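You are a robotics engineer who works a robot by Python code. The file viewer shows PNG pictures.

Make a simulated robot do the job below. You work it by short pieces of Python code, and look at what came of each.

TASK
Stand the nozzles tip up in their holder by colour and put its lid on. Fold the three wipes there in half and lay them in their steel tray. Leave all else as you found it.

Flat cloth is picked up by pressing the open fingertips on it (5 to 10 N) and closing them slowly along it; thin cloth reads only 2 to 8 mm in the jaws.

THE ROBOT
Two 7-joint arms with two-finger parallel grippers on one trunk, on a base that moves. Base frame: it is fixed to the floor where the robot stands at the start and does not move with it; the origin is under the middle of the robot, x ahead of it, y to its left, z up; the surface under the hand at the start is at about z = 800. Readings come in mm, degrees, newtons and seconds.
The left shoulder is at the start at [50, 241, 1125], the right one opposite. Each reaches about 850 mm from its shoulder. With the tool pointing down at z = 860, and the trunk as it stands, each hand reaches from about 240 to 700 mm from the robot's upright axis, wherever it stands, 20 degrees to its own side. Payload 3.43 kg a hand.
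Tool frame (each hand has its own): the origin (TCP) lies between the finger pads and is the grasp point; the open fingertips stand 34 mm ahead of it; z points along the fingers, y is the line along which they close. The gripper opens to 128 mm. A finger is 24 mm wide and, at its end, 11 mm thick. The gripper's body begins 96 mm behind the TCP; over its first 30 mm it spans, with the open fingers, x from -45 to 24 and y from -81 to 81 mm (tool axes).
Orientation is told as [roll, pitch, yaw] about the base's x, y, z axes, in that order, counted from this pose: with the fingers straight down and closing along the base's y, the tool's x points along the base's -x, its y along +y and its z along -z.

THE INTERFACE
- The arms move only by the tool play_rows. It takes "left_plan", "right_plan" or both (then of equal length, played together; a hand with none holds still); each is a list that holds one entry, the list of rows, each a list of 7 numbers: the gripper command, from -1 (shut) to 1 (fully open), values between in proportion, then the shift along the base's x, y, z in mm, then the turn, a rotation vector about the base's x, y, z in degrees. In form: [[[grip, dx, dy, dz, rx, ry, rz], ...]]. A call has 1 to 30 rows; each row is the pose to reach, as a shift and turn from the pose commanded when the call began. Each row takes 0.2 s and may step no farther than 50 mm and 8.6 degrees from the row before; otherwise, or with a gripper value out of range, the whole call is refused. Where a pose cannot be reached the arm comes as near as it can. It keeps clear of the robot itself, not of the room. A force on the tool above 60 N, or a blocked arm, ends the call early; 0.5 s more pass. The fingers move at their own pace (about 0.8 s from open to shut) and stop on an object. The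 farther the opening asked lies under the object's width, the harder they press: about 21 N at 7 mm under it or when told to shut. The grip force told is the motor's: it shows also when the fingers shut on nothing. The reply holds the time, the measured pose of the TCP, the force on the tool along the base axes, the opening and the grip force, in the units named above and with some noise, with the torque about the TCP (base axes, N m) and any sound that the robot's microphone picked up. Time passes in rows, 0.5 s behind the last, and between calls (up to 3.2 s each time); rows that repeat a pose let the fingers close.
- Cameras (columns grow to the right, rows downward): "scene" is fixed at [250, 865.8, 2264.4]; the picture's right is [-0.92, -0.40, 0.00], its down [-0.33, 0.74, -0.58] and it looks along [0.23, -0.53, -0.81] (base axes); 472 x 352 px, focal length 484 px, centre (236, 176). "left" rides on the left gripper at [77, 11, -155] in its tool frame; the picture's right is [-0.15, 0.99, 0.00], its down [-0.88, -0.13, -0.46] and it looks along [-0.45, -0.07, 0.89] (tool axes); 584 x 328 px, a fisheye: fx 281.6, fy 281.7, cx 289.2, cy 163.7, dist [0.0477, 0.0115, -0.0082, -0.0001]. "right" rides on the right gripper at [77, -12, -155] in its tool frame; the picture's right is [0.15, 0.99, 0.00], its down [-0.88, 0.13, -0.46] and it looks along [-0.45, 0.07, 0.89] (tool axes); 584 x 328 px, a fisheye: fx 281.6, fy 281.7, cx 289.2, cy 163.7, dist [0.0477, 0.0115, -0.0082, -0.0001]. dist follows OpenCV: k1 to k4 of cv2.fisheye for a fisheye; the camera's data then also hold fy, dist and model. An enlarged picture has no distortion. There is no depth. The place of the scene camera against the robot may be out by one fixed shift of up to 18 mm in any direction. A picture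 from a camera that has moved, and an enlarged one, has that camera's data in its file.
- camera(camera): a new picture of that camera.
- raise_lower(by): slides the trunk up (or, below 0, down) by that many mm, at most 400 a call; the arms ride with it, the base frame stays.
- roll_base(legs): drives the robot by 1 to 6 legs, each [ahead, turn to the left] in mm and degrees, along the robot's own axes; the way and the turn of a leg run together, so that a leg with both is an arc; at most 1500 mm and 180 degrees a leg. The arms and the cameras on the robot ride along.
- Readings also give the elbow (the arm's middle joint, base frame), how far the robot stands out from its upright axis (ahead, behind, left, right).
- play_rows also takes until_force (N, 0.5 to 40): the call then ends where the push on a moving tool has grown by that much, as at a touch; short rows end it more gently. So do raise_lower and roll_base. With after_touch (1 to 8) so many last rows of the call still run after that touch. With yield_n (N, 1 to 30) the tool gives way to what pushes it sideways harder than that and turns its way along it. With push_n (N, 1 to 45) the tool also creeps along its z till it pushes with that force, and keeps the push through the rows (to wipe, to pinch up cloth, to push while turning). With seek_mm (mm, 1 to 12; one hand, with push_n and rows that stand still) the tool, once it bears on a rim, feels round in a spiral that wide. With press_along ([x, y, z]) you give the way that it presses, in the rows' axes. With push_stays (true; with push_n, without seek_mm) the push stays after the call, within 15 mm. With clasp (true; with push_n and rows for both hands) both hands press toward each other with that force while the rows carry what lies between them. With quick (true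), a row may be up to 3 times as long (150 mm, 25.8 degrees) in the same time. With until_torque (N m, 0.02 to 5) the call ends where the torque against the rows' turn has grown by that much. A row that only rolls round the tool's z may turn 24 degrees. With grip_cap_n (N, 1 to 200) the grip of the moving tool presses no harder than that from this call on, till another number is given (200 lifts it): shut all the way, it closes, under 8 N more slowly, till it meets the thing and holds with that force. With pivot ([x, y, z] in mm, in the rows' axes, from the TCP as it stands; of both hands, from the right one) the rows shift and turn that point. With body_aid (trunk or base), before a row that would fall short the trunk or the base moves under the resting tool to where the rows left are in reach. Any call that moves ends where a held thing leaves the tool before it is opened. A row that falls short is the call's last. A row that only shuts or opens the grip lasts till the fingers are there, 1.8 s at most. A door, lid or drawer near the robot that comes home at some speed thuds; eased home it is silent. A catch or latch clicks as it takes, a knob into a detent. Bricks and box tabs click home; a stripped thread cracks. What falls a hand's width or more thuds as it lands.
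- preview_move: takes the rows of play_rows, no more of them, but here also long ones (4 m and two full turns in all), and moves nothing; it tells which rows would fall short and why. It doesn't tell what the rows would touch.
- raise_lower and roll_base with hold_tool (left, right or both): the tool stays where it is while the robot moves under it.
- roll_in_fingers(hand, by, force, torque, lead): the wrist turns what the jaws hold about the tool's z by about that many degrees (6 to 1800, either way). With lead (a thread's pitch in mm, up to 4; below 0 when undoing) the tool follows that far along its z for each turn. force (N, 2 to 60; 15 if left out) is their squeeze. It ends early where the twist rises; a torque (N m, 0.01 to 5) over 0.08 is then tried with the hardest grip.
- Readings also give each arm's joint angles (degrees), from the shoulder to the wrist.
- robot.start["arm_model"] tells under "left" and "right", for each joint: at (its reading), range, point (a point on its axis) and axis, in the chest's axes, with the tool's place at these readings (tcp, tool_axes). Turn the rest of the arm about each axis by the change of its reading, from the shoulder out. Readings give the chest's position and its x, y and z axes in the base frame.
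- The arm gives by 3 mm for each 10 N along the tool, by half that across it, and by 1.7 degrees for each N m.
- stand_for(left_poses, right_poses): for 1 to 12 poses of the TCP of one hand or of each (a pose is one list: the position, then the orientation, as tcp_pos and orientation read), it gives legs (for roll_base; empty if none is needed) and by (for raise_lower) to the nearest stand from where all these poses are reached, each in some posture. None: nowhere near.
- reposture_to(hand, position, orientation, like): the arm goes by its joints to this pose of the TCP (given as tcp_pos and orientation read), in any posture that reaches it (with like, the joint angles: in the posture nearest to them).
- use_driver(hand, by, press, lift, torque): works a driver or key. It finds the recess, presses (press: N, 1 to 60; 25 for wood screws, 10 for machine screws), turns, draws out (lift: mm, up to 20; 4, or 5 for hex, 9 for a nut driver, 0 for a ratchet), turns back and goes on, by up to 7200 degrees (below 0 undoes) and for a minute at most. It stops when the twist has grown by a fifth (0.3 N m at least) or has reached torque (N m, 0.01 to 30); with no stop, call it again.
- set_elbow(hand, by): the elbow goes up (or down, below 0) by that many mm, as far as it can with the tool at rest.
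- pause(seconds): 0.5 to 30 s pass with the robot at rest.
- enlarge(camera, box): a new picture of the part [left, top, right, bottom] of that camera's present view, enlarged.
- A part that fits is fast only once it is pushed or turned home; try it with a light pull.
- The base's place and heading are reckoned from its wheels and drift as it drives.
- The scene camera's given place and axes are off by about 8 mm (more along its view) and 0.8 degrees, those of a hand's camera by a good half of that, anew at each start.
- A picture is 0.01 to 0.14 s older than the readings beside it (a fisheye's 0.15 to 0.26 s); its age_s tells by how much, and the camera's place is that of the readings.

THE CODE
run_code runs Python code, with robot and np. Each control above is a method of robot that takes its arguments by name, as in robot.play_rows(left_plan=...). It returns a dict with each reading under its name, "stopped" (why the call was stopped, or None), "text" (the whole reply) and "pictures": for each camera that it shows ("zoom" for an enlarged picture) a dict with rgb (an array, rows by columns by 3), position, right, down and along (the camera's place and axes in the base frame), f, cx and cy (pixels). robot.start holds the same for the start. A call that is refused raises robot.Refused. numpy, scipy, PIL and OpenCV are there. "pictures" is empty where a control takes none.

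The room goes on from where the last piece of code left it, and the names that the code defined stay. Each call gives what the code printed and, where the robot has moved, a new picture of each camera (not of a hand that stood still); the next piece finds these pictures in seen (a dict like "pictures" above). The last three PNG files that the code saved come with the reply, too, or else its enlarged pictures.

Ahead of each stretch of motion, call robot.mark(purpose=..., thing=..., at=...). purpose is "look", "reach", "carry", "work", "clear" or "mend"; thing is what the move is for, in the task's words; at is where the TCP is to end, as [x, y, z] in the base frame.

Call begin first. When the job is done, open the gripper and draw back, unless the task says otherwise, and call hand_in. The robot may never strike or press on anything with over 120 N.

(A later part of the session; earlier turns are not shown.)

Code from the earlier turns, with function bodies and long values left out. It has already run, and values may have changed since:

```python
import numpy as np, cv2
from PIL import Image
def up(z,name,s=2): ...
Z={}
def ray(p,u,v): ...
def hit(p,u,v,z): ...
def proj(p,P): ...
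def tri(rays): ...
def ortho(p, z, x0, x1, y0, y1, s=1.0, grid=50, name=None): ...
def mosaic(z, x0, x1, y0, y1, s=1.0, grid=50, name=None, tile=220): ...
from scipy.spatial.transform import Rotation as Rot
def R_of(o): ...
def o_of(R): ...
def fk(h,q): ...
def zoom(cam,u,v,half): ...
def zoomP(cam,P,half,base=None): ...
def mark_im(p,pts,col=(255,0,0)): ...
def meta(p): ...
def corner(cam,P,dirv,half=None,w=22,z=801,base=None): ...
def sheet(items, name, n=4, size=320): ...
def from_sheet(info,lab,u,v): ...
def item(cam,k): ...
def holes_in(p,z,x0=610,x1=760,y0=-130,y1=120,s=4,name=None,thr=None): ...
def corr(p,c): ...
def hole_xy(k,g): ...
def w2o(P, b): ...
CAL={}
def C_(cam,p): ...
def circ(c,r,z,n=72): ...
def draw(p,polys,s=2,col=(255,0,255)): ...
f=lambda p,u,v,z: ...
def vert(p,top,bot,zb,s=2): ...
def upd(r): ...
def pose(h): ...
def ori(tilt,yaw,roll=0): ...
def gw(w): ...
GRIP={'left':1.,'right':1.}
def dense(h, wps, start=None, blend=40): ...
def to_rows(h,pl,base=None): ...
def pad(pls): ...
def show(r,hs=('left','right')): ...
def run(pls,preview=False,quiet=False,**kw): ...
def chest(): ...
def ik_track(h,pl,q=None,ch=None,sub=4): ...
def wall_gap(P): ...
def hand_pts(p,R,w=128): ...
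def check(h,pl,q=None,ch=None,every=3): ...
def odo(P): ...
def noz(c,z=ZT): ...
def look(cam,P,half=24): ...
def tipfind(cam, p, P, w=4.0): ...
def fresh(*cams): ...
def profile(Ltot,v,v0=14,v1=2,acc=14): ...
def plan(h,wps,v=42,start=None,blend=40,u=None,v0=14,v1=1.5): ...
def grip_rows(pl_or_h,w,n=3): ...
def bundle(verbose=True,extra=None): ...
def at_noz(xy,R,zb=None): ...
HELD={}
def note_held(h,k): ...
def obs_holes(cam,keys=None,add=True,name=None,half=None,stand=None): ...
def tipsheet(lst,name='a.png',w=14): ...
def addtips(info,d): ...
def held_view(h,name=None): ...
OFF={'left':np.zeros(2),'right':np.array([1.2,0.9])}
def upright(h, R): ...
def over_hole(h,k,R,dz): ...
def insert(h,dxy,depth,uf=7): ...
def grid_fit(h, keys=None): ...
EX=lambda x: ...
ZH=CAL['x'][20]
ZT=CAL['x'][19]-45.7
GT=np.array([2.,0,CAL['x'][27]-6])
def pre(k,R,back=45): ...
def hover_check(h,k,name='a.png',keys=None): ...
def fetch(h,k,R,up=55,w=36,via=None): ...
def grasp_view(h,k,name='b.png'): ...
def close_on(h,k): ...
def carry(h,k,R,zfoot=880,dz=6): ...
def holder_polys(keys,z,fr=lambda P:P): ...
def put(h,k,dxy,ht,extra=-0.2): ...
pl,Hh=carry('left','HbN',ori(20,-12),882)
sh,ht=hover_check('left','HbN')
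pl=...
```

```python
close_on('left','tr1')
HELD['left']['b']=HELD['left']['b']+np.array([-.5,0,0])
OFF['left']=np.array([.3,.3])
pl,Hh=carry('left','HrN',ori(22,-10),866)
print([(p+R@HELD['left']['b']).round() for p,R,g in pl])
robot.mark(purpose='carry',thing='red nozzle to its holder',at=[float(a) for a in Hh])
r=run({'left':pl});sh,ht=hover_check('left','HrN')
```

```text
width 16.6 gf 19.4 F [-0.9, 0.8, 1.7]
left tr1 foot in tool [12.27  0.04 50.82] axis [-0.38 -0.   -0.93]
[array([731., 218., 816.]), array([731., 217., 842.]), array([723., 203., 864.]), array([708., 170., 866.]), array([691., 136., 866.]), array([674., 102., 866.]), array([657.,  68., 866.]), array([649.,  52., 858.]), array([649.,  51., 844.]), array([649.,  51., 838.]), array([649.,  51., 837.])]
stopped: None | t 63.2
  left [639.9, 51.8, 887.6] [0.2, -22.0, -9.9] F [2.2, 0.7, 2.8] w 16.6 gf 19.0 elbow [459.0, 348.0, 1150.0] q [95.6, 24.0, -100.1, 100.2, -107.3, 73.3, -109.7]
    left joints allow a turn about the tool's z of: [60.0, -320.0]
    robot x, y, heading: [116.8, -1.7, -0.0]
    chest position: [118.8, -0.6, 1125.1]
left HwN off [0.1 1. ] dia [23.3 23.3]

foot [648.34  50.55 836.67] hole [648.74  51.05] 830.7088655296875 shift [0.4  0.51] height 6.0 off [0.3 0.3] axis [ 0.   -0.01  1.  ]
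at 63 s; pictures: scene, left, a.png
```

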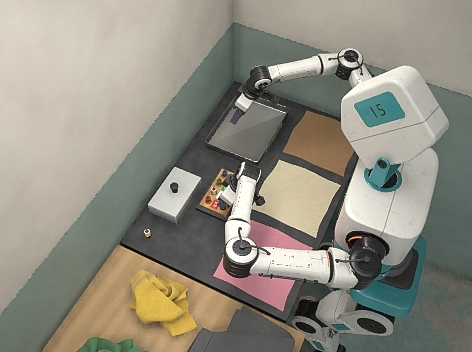

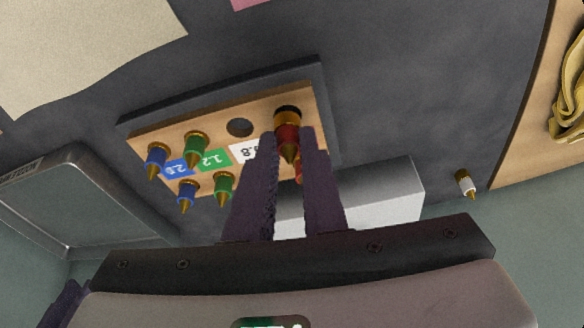

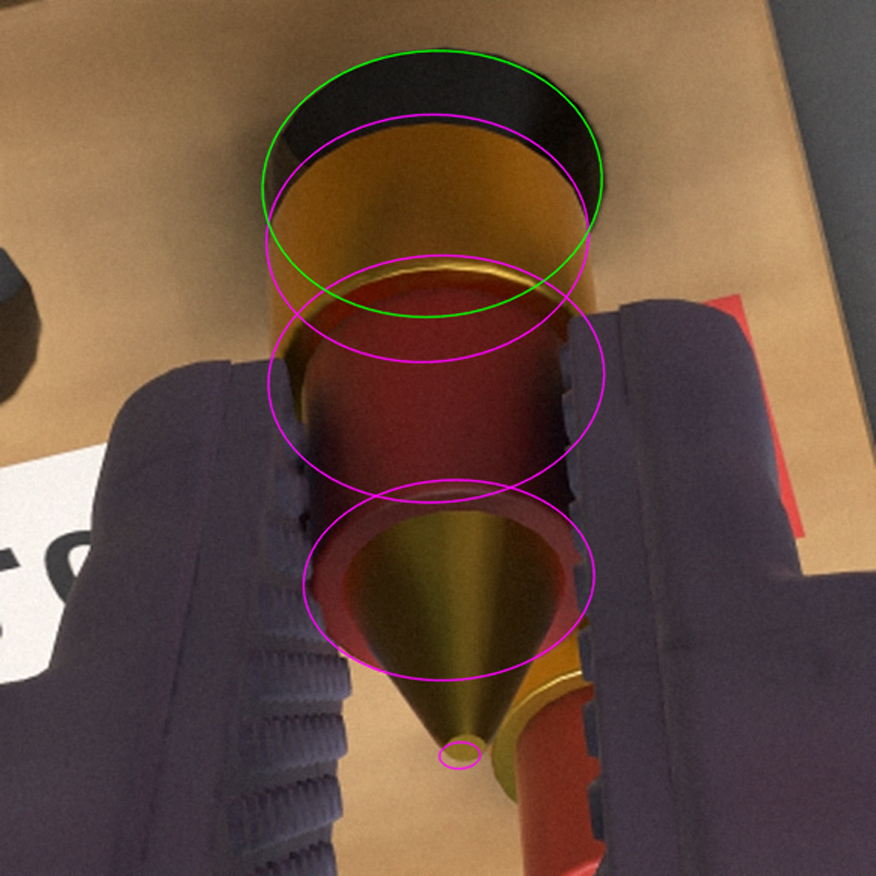

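```python
if put('left','HrN',np.array([.1,.6]),ht,-0.8):
    pl,P=fetch('left','tw2',ori(28,-3),up=60)
    print([(p+R@np.array([0,0,33])).round() for p,R,g in pl])
    check('left',pl)
    robot.mark(purpose='reach',thing='white nozzle in the far corner',at=[float(a) for a in P])
    r=run({'left':pl});grasp_view('left','tw2')
```

```text
stopped None sank 15.9 foot [648.83  51.33 820.78] F [1.2, 0.8, 3.0] w 16.6
opened 27.8 [0.6, 0.5, 1.2]
[array([653.,  51., 853.]), array([653.,  51., 878.]), array([665.,  63., 897.]), array([689.,  90., 897.]), array([715., 117., 894.]), array([740., 144., 892.]), array([766., 171., 890.]), array([791., 199., 887.]), array([817., 226., 884.]), array([835., 241., 867.]), array([842., 242., 844.]), array([845., 242., 830.]), array([847., 242., 825.]), array([847., 242., 823.])]
0 [640.  52. 884.] elbow [ 459.  349. 1148.] gap el 845 hand 537/250 low 847 q [  95.   24. -100.  100. -108.   73. -110.] err 0.3
3 [676.  91. 927.] elbow [ 448.  371. 1165.] gap el 867 hand 578/215 low 891 q [  99.   29.  -98.   96. -103.   74. -118.] err 0.1
6 [751. 173. 919.] elbow [ 437.  394. 1152.] gap el 890 hand 663/144 low 883 q [  96.   33.  -98.   83. -103.   68. -132.] err 0.0
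9 [819. 242. 896.] elbow [ 443.  386. 1131.] gap el 882 hand 734/79 low 861 q [  92.   32.  -97.   63. -101.   61. -147.] err 0.0
12 [831. 243. 854.] elbow [ 450.  371. 1109.] gap el 867 hand 736/67 low 818 q [  87.   29.  -98.   57. -101.   56. -149.] err 0.1
13 [832. 242. 852.] elbow [ 450.  371. 1108.] gap el 867 hand 736/67 low 817 q [  87.   28.  -98.   57. -101.   56. -150.] err 0.0
stopped: None | t 68.8
  left [831.6, 242.1, 852.0] [-0.2, -27.8, -3.0] F [-0.2, 0.6, 0.3] w 35.8 gf 0.1 elbow [450.0, 370.0, 1105.0] q [86.4, 28.3, -96.6, 56.2, -101.4, 56.5, -150.2]
    left joints allow a turn about the tool's z of: [20.0, -330.0]
    robot x, y, heading: [116.8, -1.7, -0.0]
    chest position: [118.8, -0.6, 1125.1]
at 69 s; pictures: scene, left, a.png, b.png
```

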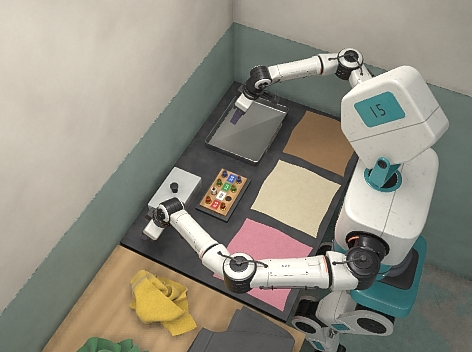

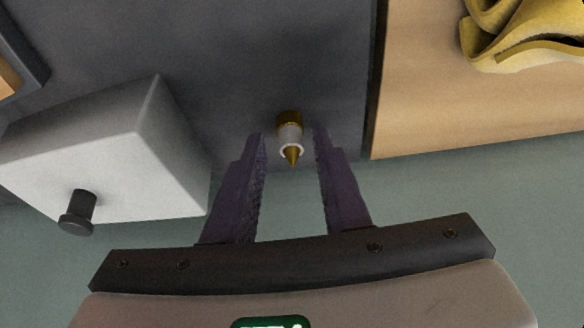

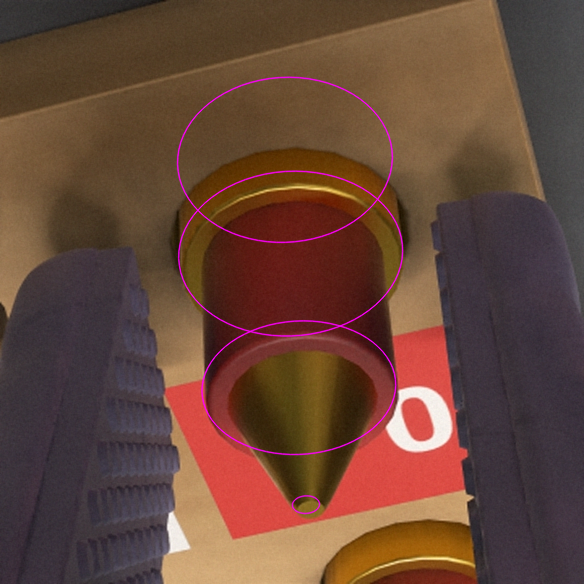

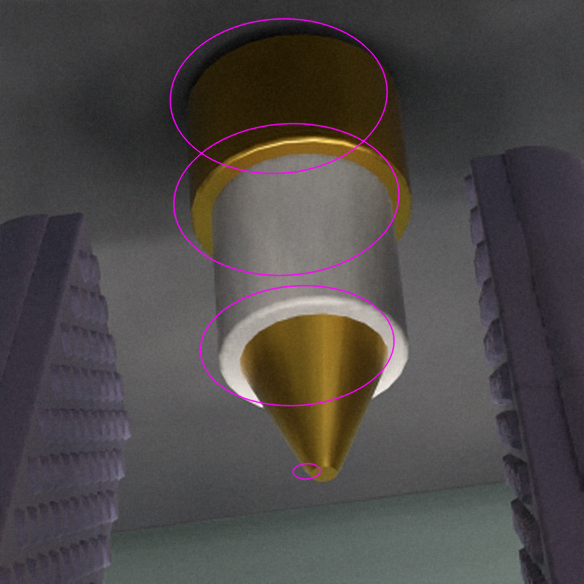

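```python
LIDV=[('left',look('left',odo([810,110,850]),110))]
close_on('left','tw2')
HELD['left']['b']=HELD['left']['b']+np.array([-.5,0,0])
OFF['left']=np.array([.4,.6])
pl,Hh=carry('left','HwN',ori(28,-5),886)
print([(p+R@HELD['left']['b']).round() for p,R,g in pl])
robot.mark(purpose='carry',thing='white nozzle to its holder',at=[float(a) for a in Hh])
r=run({'left':pl});sh,ht=hover_check('left','HwN',keys=['HwN'])
```

```text
width 16.6 gf 18.4 F [0.5, 1.0, 0.8]
left tw2 foot in tool [14.1   0.08 49.06] axis [-0.47 -0.   -0.88]
[array([843., 242., 816.]), array([843., 242., 843.]), array([839., 238., 876.]), array([821., 216., 886.]), array([796., 186., 886.]), array([771., 157., 886.]), array([746., 127., 886.]), array([721.,  98., 886.]), array([697.,  68., 886.]), array([672.,  39., 886.]), array([651.,  14., 880.]), array([647.,   9., 859.]), array([647.,   9., 844.]), array([647.,   9., 838.]), array([647.,   9., 837.])]
stopped: None | t 73.1
  left [635.5, 10.1, 886.3] [0.0, -27.9, -5.1] F [1.9, -0.4, 2.2] w 16.6 gf 19.0 elbow [471.0, 311.0, 1148.0] q [94.8, 16.7, -101.1, 100.5, -115.4, 75.3, -95.7]
    left joints allow a turn about the tool's z of: [80.0, -300.0]
    robot x, y, heading: [116.8, -1.7, -0.0]
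    chest position: [118.8, -0.6, 1126.5]

foot [646.74   9.18 837.22] hole [647.01   9.4 ] 830.7088655296875 shift [0.27 0.23] height 6.5 off [0.4 0.6] axis [-0. -0.  1.]
at 73 s; pictures: scene, left, a.png
```

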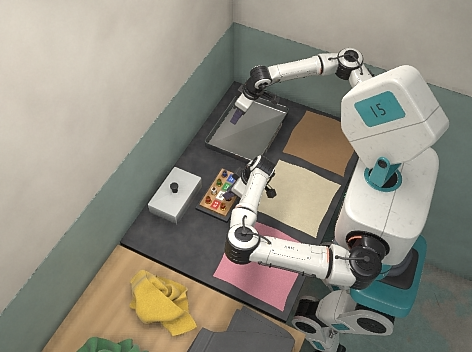

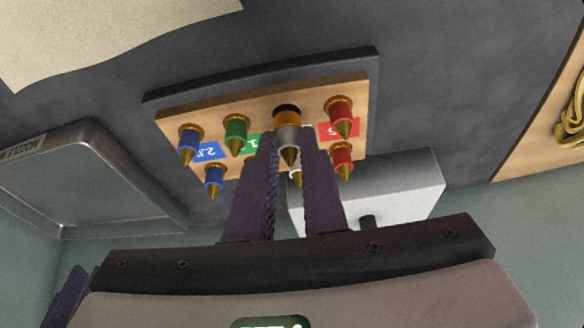

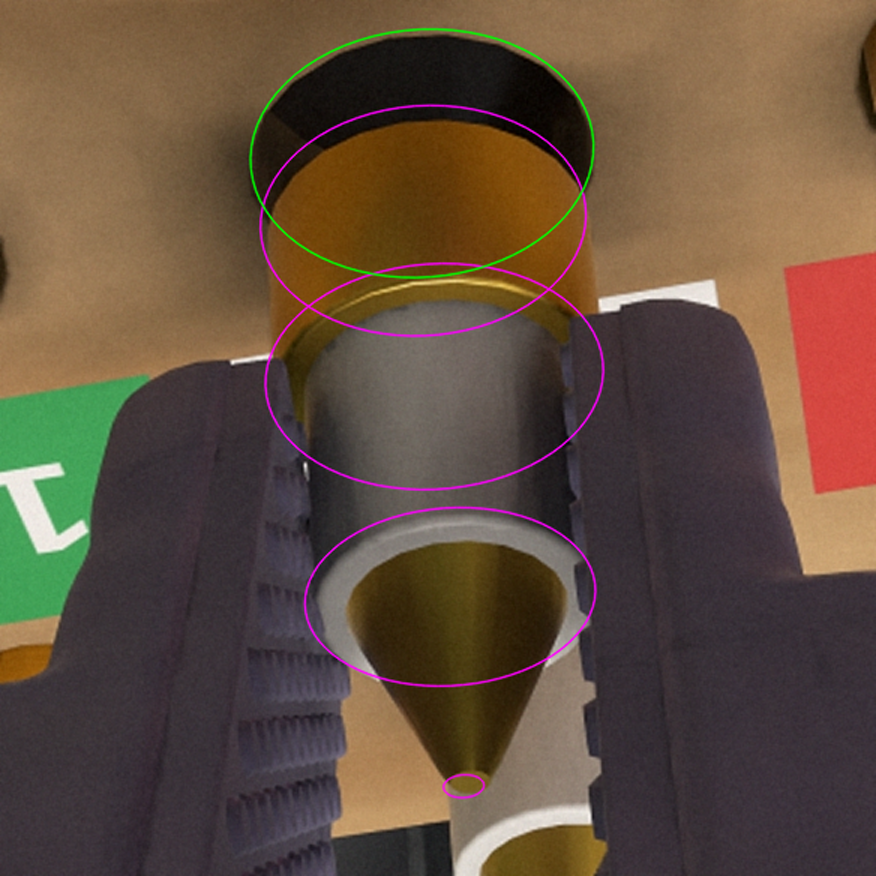

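```python
ok=put('left','HwN',np.array([-.15,0]),ht,-0.9)
fresh('scene','right')
def rect(c,yaw,a,b,z):
    cs,sn=np.cos(np.radians(yaw)),np.sin(np.radians(yaw))
    return np.array([[c[0]+cs*i*a/2-sn*j*b/2,c[1]+sn*i*a/2+cs*j*b/2,z] for i,j in ((1,1),(1,-1),(-1,-1),(-1,1),(1,1))])
def boxpolys(c,yaw,a,b,z0,z1):
    A=rect(c,yaw,a,b,z0);B=rect(c,yaw,a,b,z1);return [A,B]+[np.array([A[i],B[i]]) for i in range(4)]
pzl=robot.enlarge(camera='scene',box=[142,160,212,228])['pictures']['zoom']
LID=dict(c=np.array([824.5,70.5]),yaw=-2.3,a=112,b=183.5,h=54)
def lidpolys(fr=lambda P:P):
    c=fr([*LID['c'],0]);return boxpolys(c,LID['yaw'],LID['a'],LID['b'],ZT,ZT+LID['h'])+[circ(c,10.5,ZT+LID['h']),circ(c,14.7,ZT+LID['h']+32)]
Image.fromarray(draw(C_('scene',pzl),lidpolys(),2)).save('b.png')
Image.fromarray(draw(C_('left',LIDV[0][1]),lidpolys(odo),2)).save('c.png')
```

```text
stopped None sank 15.8 foot [646.42   9.3  821.44] F [-0.9, 2.4, 7.1] w 16.6
opened 27.8 [0.0, 1.4, 2.8]
at 76 s; pictures: scene, left, a.png, b.png, c.png
```

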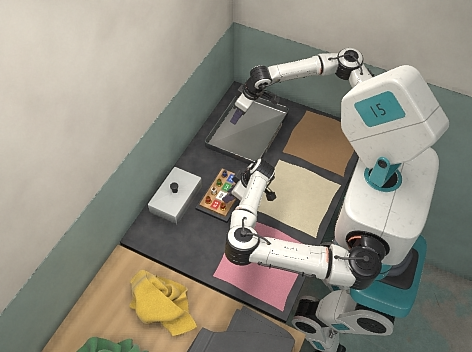

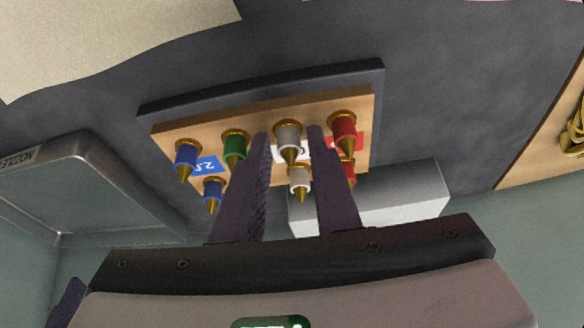

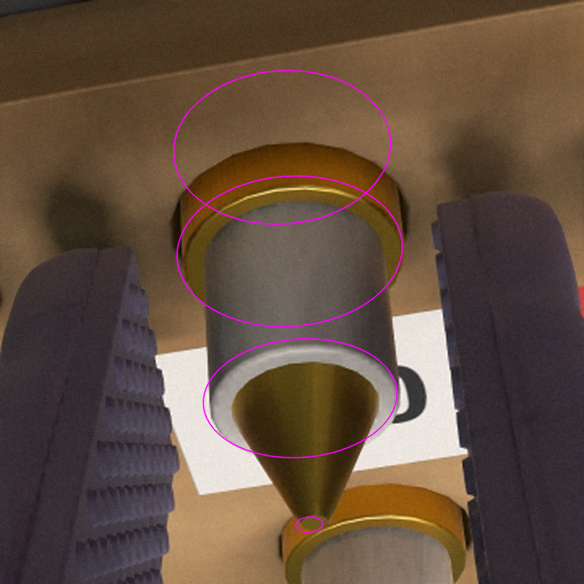

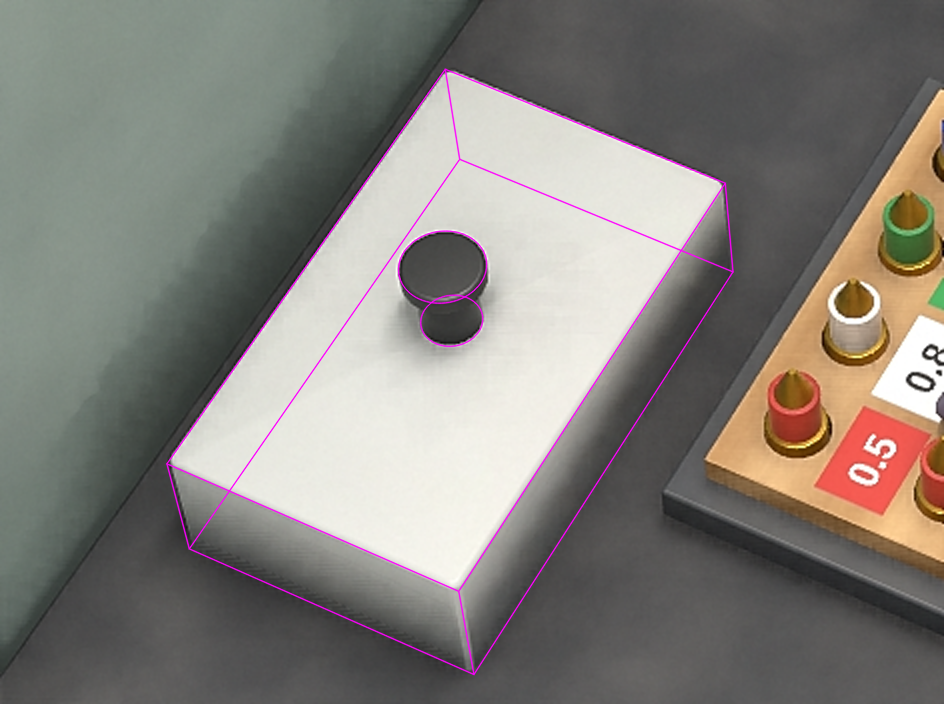

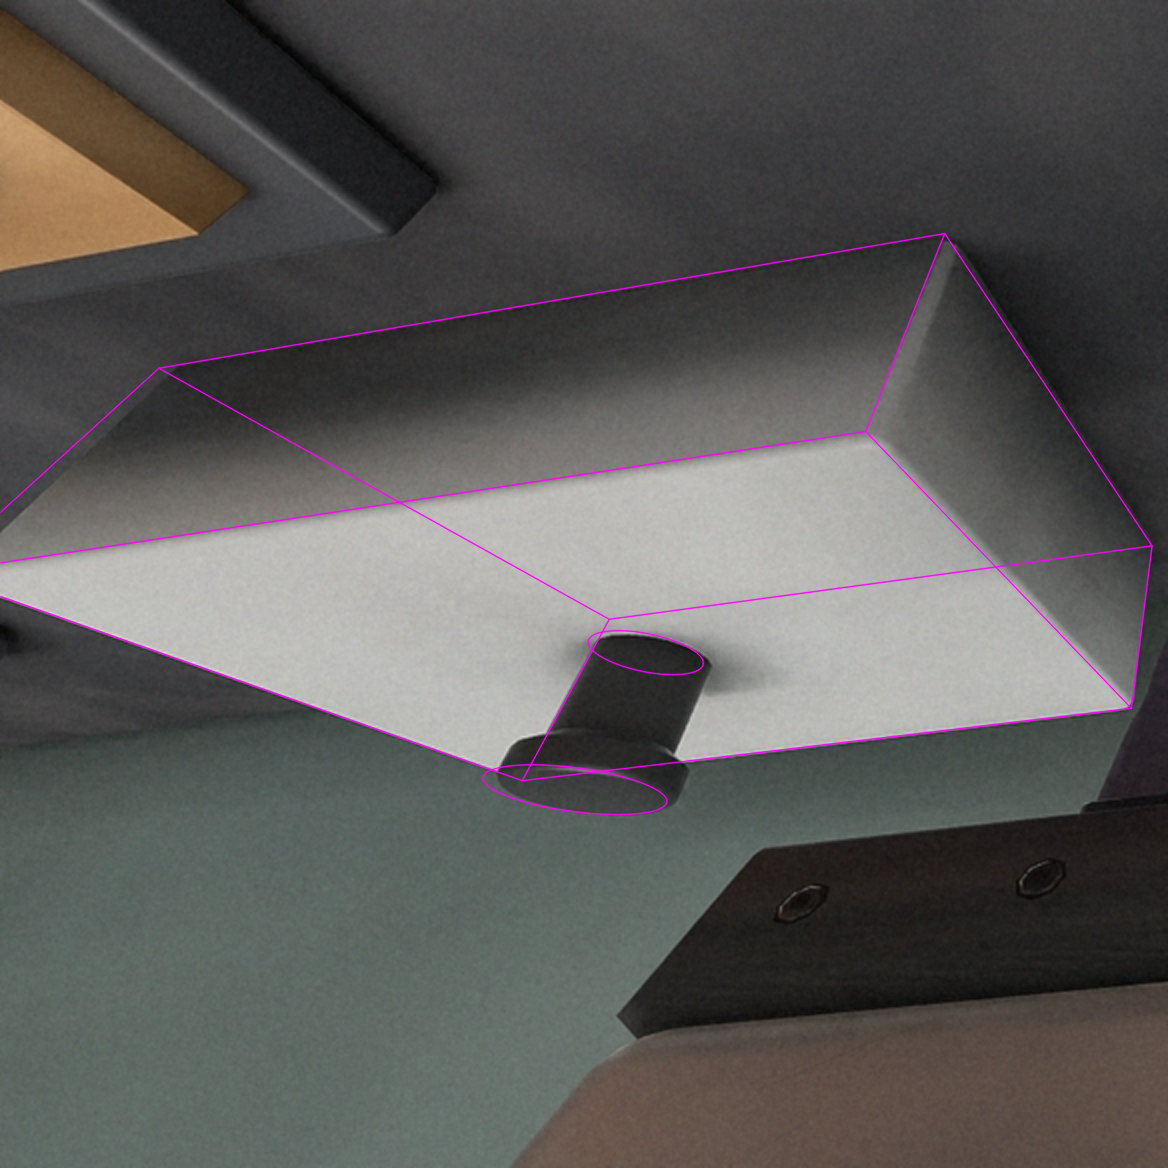

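```python
Rk=ori(25,-8);ck=odo([824.7,71.0,0]);GK=np.array([0,0,GT[2]+6-13])
Pk=np.array([ck[0],ck[1],ZT+54+27.5])-Rk@GK
p,R=pose('left')
pl=plan('left',[(p+[0,0,62],R,None),(Pk-Rk[:,2]*38+[-5,0,8],Rk,52),(Pk,Rk,52)],v=38,blend=28)
print([(p+R@np.array([0,0,33])).round() for p,R,g in pl]);check('left',pl)
robot.mark(purpose='reach',thing="the holder's lid",at=[float(a) for a in Pk])
r=run({'left':pl});fresh('left','scene')
pz=look('left',[ck[0]-15,ck[1],ZT+54],120)
Image.fromarray(draw(C_('left',pz),lidpolys(odo),2)).save('a.png')
Z['h2']=up(robot.enlarge(camera='scene',box=[186,162,262,222]),'b.png')
```

```text
[array([650.,   9., 854.]), array([651.,   9., 878.]), array([661.,  13., 901.]), array([689.,  24., 906.]), array([720.,  36., 908.]), array([751.,  49., 910.]), array([782.,  61., 911.]), array([809.,  70., 907.]), array([822.,  71., 889.]), array([828.,  70., 877.]), array([831.,  70., 872.]), array([831.,  70., 871.])]
0 [635.  10. 883.] elbow [ 471.  311. 1146.] gap el 808 hand 496/253 low 847 q [  94.   17. -101.  101. -116.   75.  -95.] err 0.2
3 [674.  26. 935.] elbow [ 466.  319. 1169.] gap el 816 hand 513/214 low 899 q [  99.   18.  -97.   93. -108.   76. -107.] err 0.0
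6 [768.  63. 941.] elbow [ 471.  304. 1159.] gap el 801 hand 554/122 low 905 q [  96.   15.  -96.   69. -102.   71. -131.] err 0.0
9 [814.  72. 907.] elbow [ 478.  270. 1134.] gap el 767 hand 565/75 low 871 q [  92.    9.  -95.   51. -100.   67. -143.] err 0.0
11 [817.  72. 901.] elbow [ 478.  266. 1130.] gap el 763 hand 565/72 low 865 q [  91.    8.  -95.   49. -100.   66. -144.] err 0.0
stopped: None | t 78.5
  left [817.6, 72.7, 898.8] [-0.1, -25.0, -8.0] F [0.3, 0.4, 2.6] w 51.8 gf 0.0 elbow [478.0, 267.0, 1129.0] q [90.8, 8.5, -95.2, 49.2, -100.4, 65.8, -144.0]
    left joints allow a turn about the tool's z of: [20.0, -320.0]
    robot x, y, heading: [116.8, -1.7, -0.0]
    chest position: [118.8, -0.6, 1126.5]
at 79 s; pictures: scene, left, a.png, b.png
```

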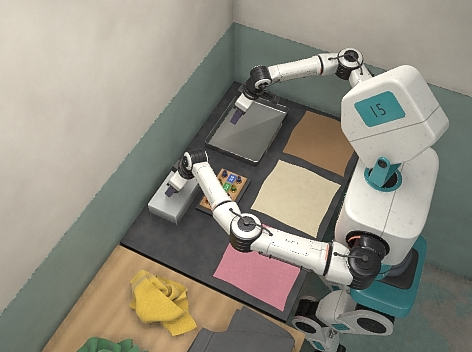

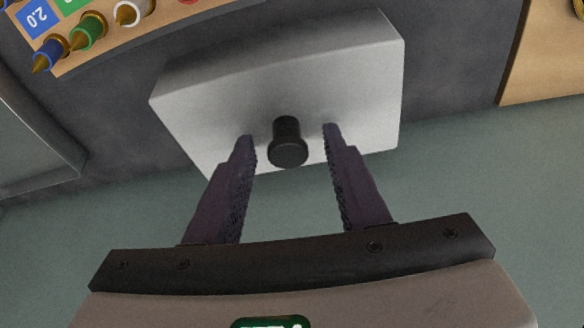

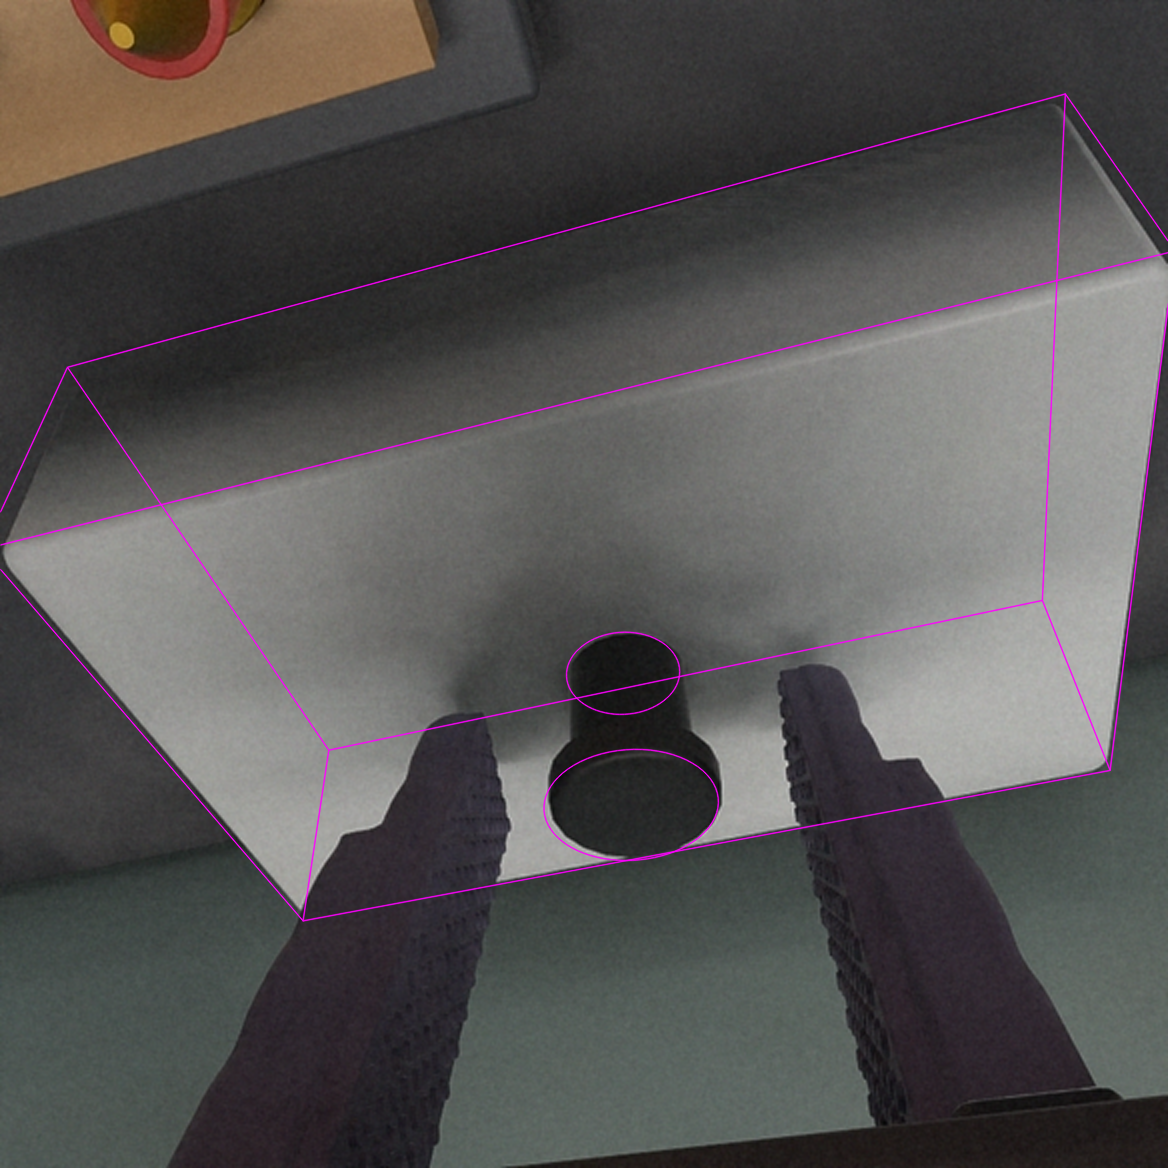

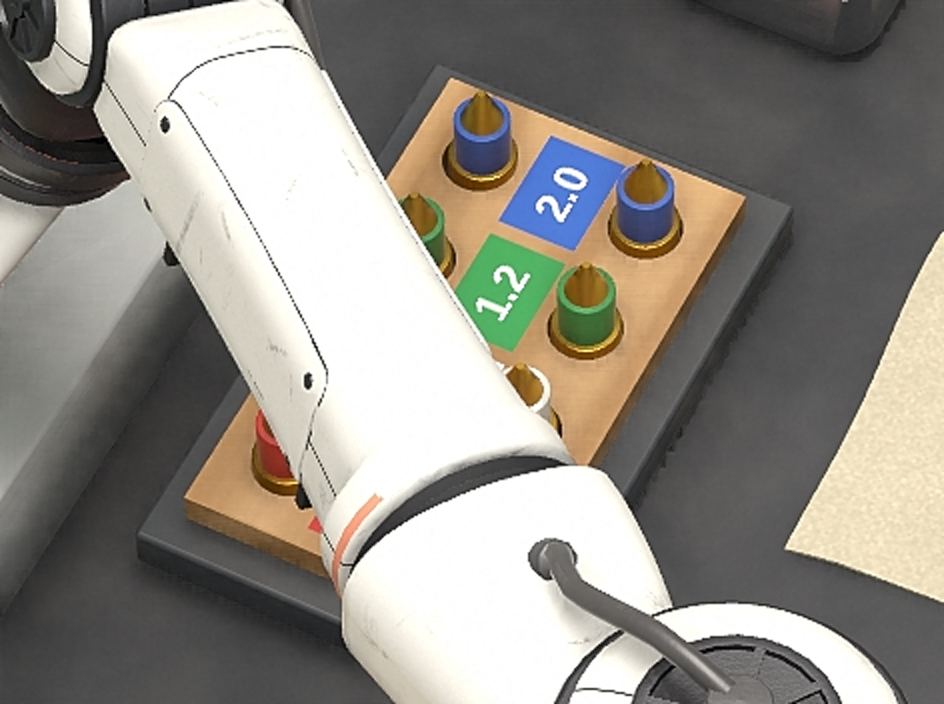

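```python
r=run({'left':grip_rows('left',32,1)+grip_rows('left',14,3)},quiet=True)
print(r['left_width'],r['left_finger_force'],r['left_force'])
assert 24<r['left_width']<31
p,R=pose('left')
cl=np.array([ck[0]+.3,ck[1],ZT])
bl=R.T@(cl-p);print('lid bottom centre in tool',bl)
bl=bl-np.array([0,1.,0])*(bl+R.T@np.array([0,0,82.]))[1]
ch_=odo([*CAL['x'][21:23],0])[:2]+[.4,.4]
R2=Rot.from_euler('z',-.2,degrees=True).as_matrix()@R
def lid_at(z): return np.array([ch_[0],ch_[1],z])-R2@bl
pl=plan('left',[(p+[0,0,80],R,None),(lid_at(882),R2,None),(lid_at(836),R2,None)],v=30,blend=16,v0=10)
print([(p+R@bl).round() for p,R,g in pl])
robot.mark(purpose='carry',thing='lid onto the holder',at=[float(a) for a in lid_at(819)])
r=run({'left':pl})
```

```text
29.1 21.2 [-0.8, -1.4, 1.9]
lid bottom centre in tool [33.2   0.22 91.4 ]
[array([826.,  71., 811.]), array([826.,  71., 833.]), array([826.,  71., 861.]), array([819.,  67., 880.]), array([796.,  54., 882.]), array([772.,  41., 882.]), array([748.,  28., 882.]), array([724.,  14., 882.]), array([700.,   1., 882.]), array([679., -11., 878.]), array([675., -13., 858.]), array([675., -13., 843.]), array([675., -13., 837.]), array([675., -13., 836.])]
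stopped: None | t 83.1
  left [667.1, -11.7, 932.8] [0.0, -25.1, -8.1] F [1.2, 0.7, 1.0] w 29.1 gf 21.2 elbow [473.0, 287.0, 1168.0] q [98.3, 12.3, -96.7, 88.4, -105.5, 76.2, -108.9]
    left joints allow a turn about the tool's z of: [60.0, -310.0]
    robot x, y, heading: [116.8, -1.7, -0.0]
    chest position: [118.9, -0.6, 1126.5]
at 83 s; pictures: scene, left
```

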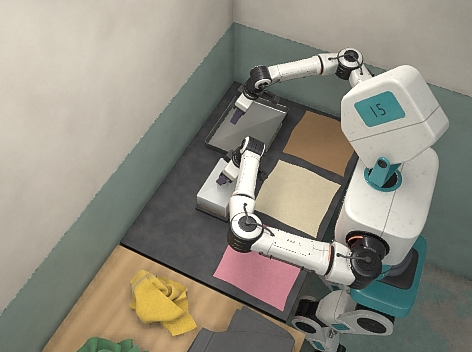

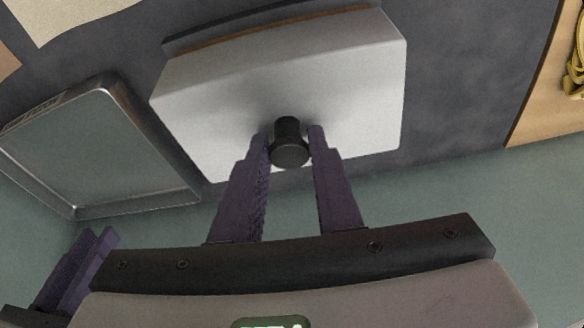

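```python
fresh('left','right','scene')
p,R=pose('left');cb=p+R@bl;print(cb,ch_)
gc=CAL['x'][21:24]
def hp(fr,lid_c,lid_z):
    c=fr([gc[0],gc[1],0])
    return [rect(c,gc[2],103.7,175,ZH),rect(c,gc[2],103.7,175,ZH-12),rect(c,gc[2],125.5,197.5,ZH-12)],boxpolys(lid_c,gc[2],LID['a'],LID['b'],lid_z,lid_z+54)
def two(cam,pz,name):
    fr=(lambda P:np.array(P,float)) if cam=='scene' else odo
    lc=cb[:2]-(CAL['B'][1][:2] if cam=='scene' else 0)
    A,B=hp(fr,lc,cb[2]);q=C_(cam,pz)
    im=draw(q,B,2)
    for P in A: cv2.polylines(im,[np.round(((proj(q,P)+.5)*2-.5)*16).astype(np.int32)],False,(0,255,0),1,cv2.LINE_AA,4)
    Image.fromarray(im).save(name)
two('left',look('left',[cb[0]-40,cb[1],cb[2]+10],150),'a.png')
two('scene',robot.enlarge(camera='scene',box=[184,152,266,222])['pictures']['zoom'],'b.png')
two('right',look('right',[cb[0]-10,cb[1]-85,cb[2]],70),'c.png')
```

```text
[675.76 -12.67 835.94] [675.07 -13.03]
at 83 s; pictures: a.png, b.png, c.png
```

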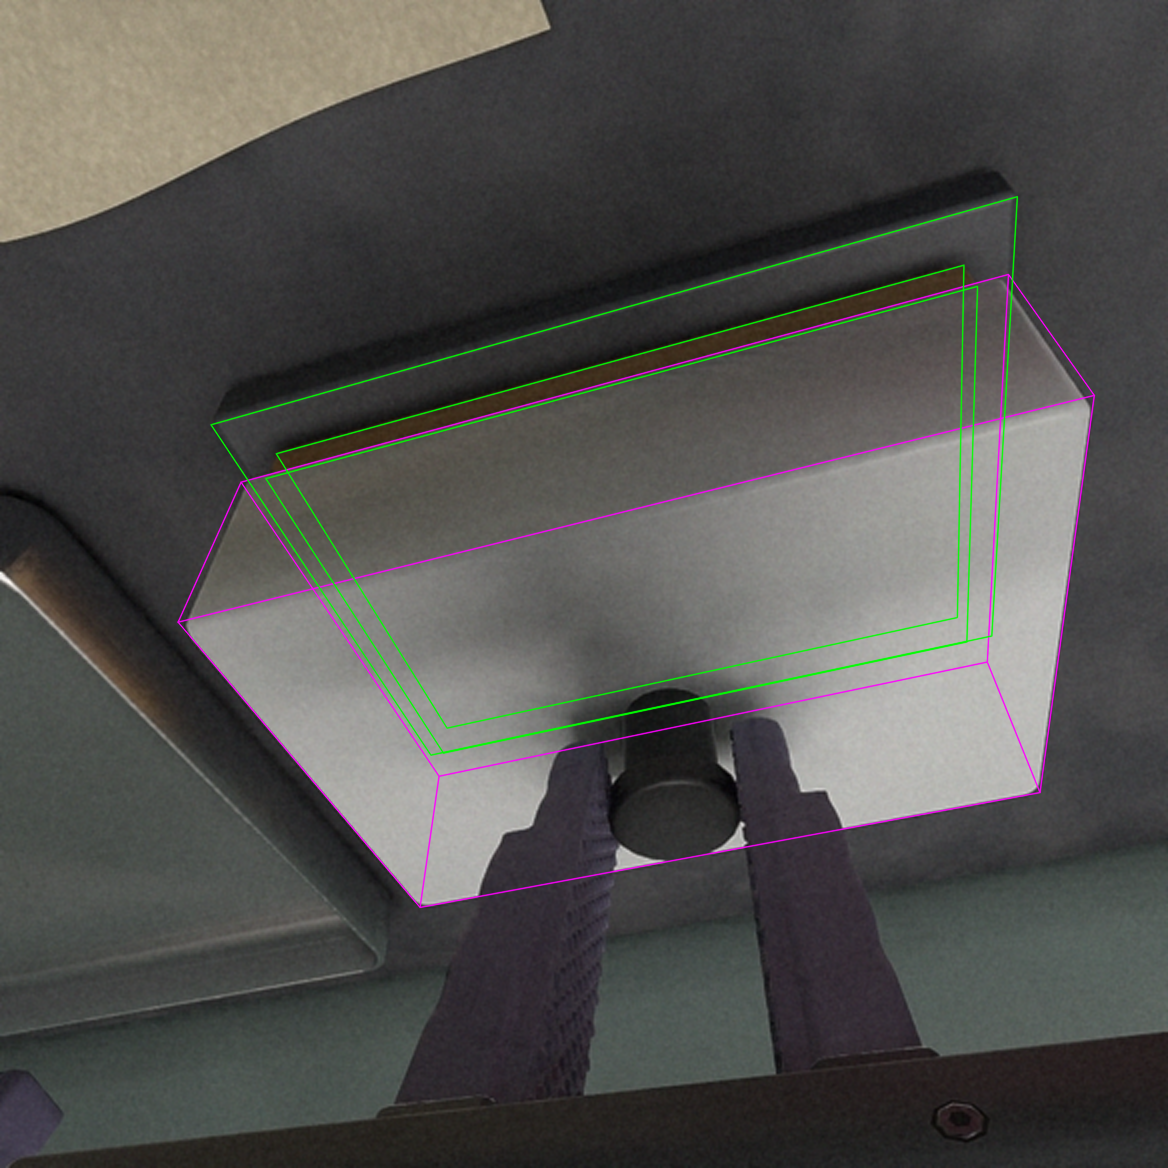

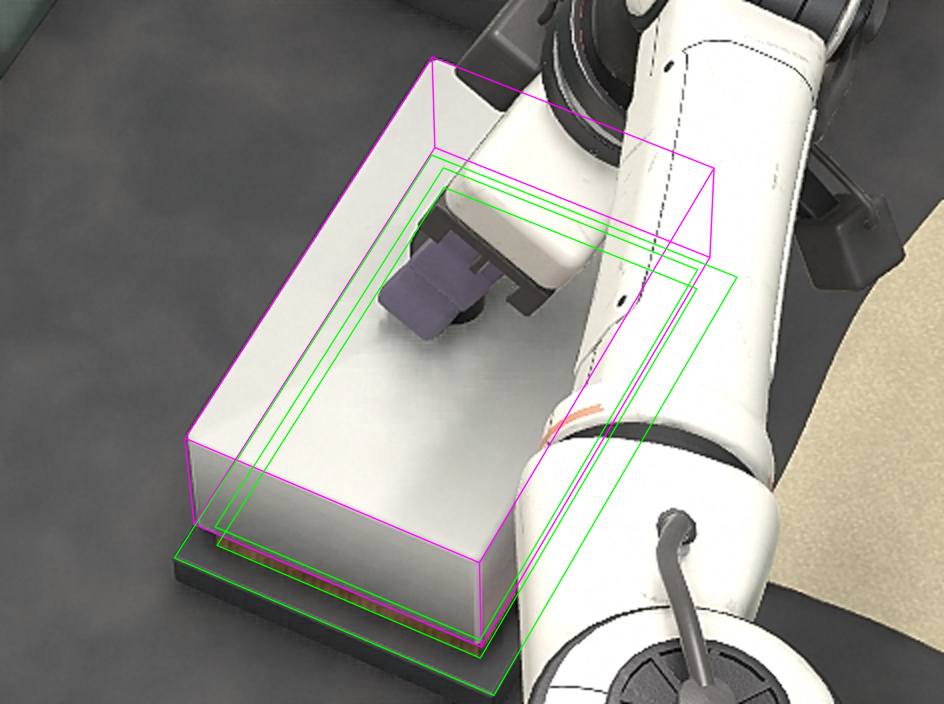

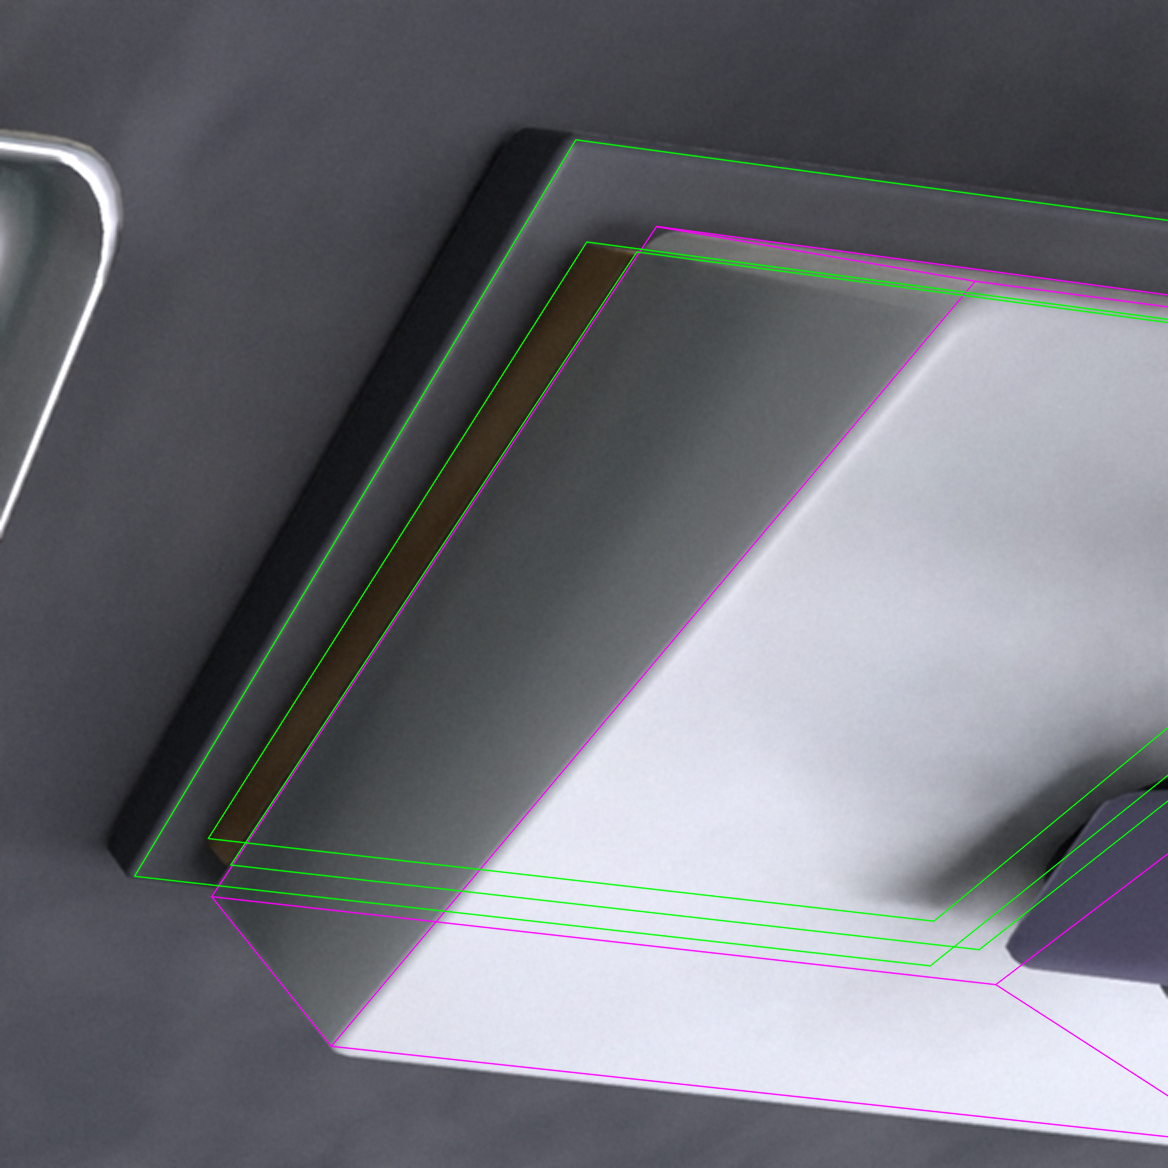

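```python
p,R=pose('left');g=GRIP['left'];d=np.array([-1.2,-.3,0])
pl=[(p+d+[0,0,-z],R,g) for z in (1.5,4.5,8,11.5,14.5,17,19,20.5)]
r=run({'left':pl},until_force=9)
p,R=pose('left');cb=p+R@bl;print(cb)
fresh('left','right','scene')
two('scene',robot.enlarge(camera='scene',box=[184,152,266,222])['pictures']['zoom'],'b.png')
pz=look('right',[cb[0]-10,cb[1]-85,cb[2]],70);Image.fromarray(draw(C_('right',pz),[],2)).save('c.png')
```

```text
stopped: stopped in row 8 (left hand): the force on the tool changed by as much as was asked; the commanded pose now lies on the row's line, as far along as the tool got | t 85.4
  left [665.9, -11.9, 917.4] [0.0, -25.1, -8.1] F [0.8, 0.2, 3.7] w 29.1 gf 20.9 elbow [474.0, 287.0, 1161.0] q [96.9, 12.2, -97.8, 88.8, -107.1, 75.1, -107.8]
    left joints allow a turn about the tool's z of: [60.0, -310.0]
    robot x, y, heading: [116.8, -1.7, -0.0]
    chest position: [118.7, -0.6, 1126.5]
    stopped in row 8 (left hand): the force on the tool changed by as much as was asked; the commanded pose now lies on the row's line, as far along as the tool got
[674.56 -12.87 820.54]
at 85 s; pictures: scene, left, b.png, c.png
```

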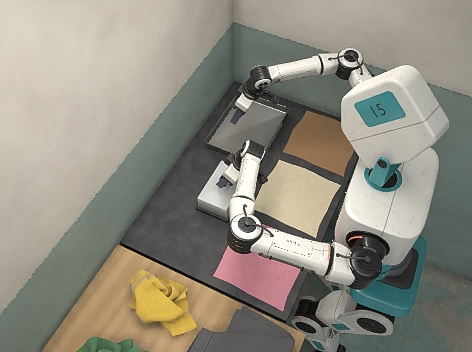

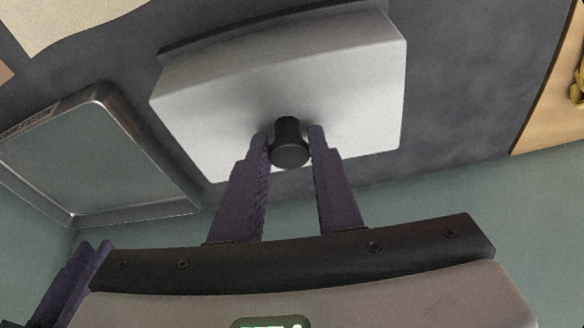

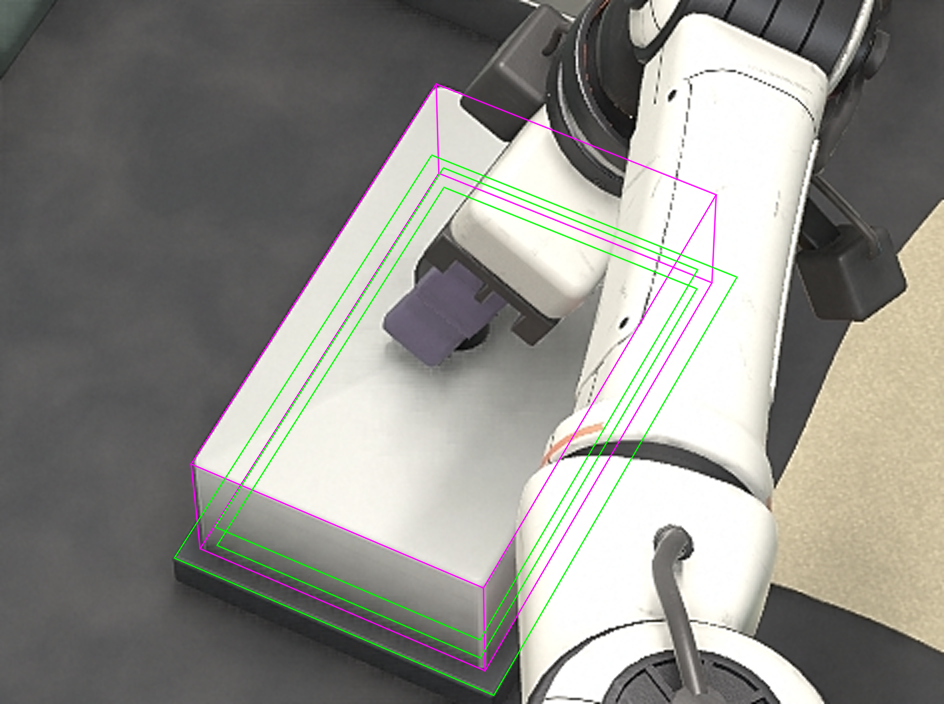

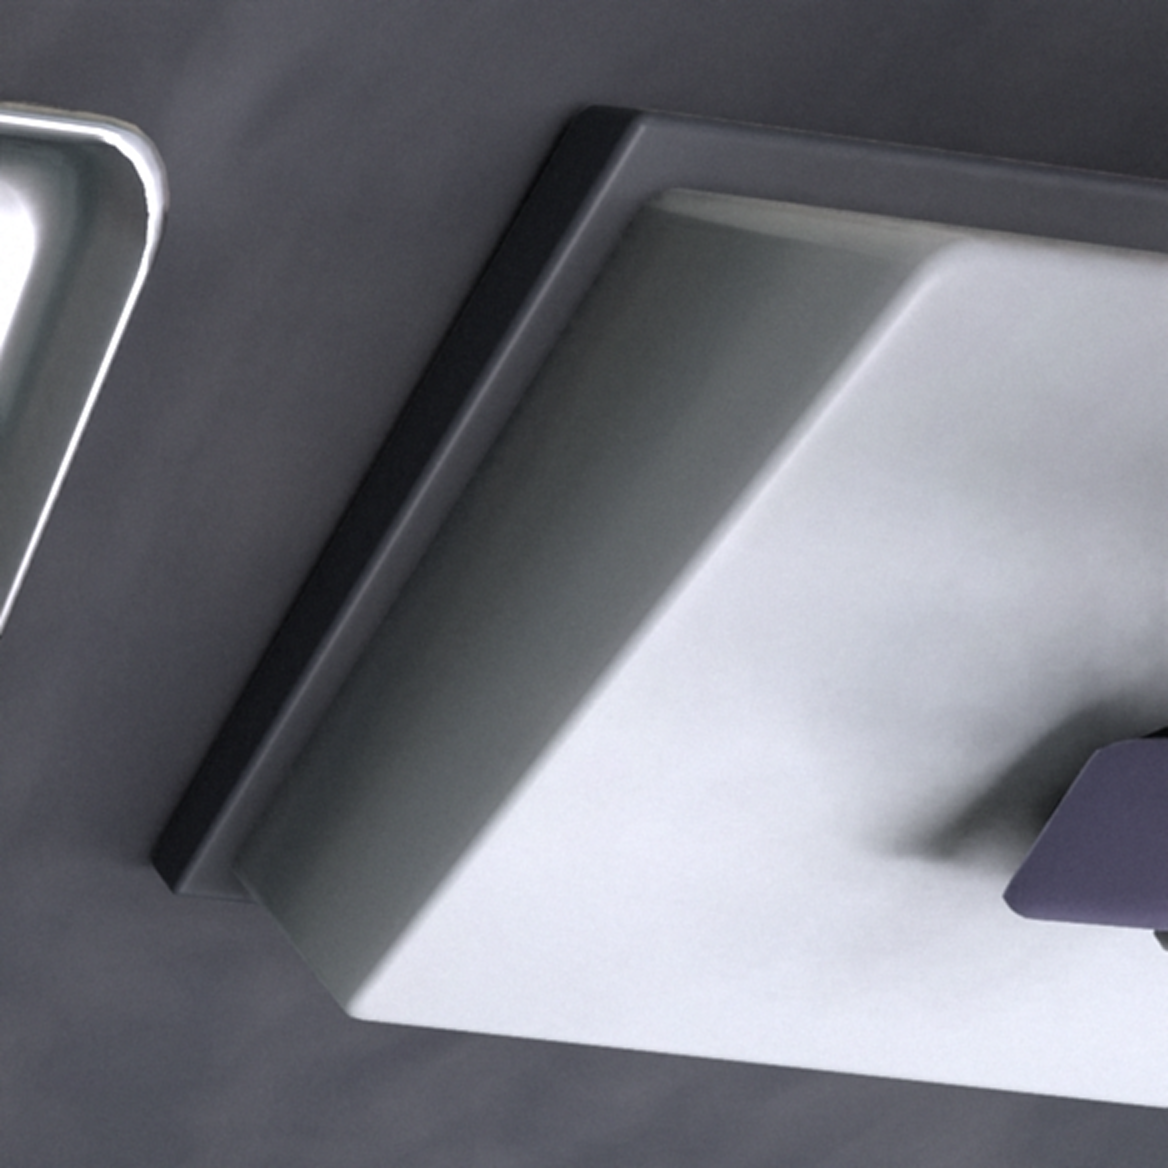

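```python
c=odo([gc[0],gc[1],0])
cn=rect(c,gc[2],112,183.5,819)
a=look('scene',cn[3]+[0,0,3],9);b=look('left',cn[3]+[0,0,3],24);d_=look('left',cn[2]+[0,0,3],24);e=look('right',cn[2],24)
Image.fromarray(cv2.resize(a['rgb'],None,fx=2,fy=2,interpolation=cv2.INTER_CUBIC)).save('a.png')
Image.fromarray(np.hstack([np.clip(x['rgb']*2.0,0,255).astype(np.uint8) for x in (b,d_)])).save('b.png')
Image.fromarray(np.clip(e['rgb']*1.8,0,255).astype(np.uint8)).save('c.png')
```

```text
at 85 s; pictures: a.png, b.png, c.png
```

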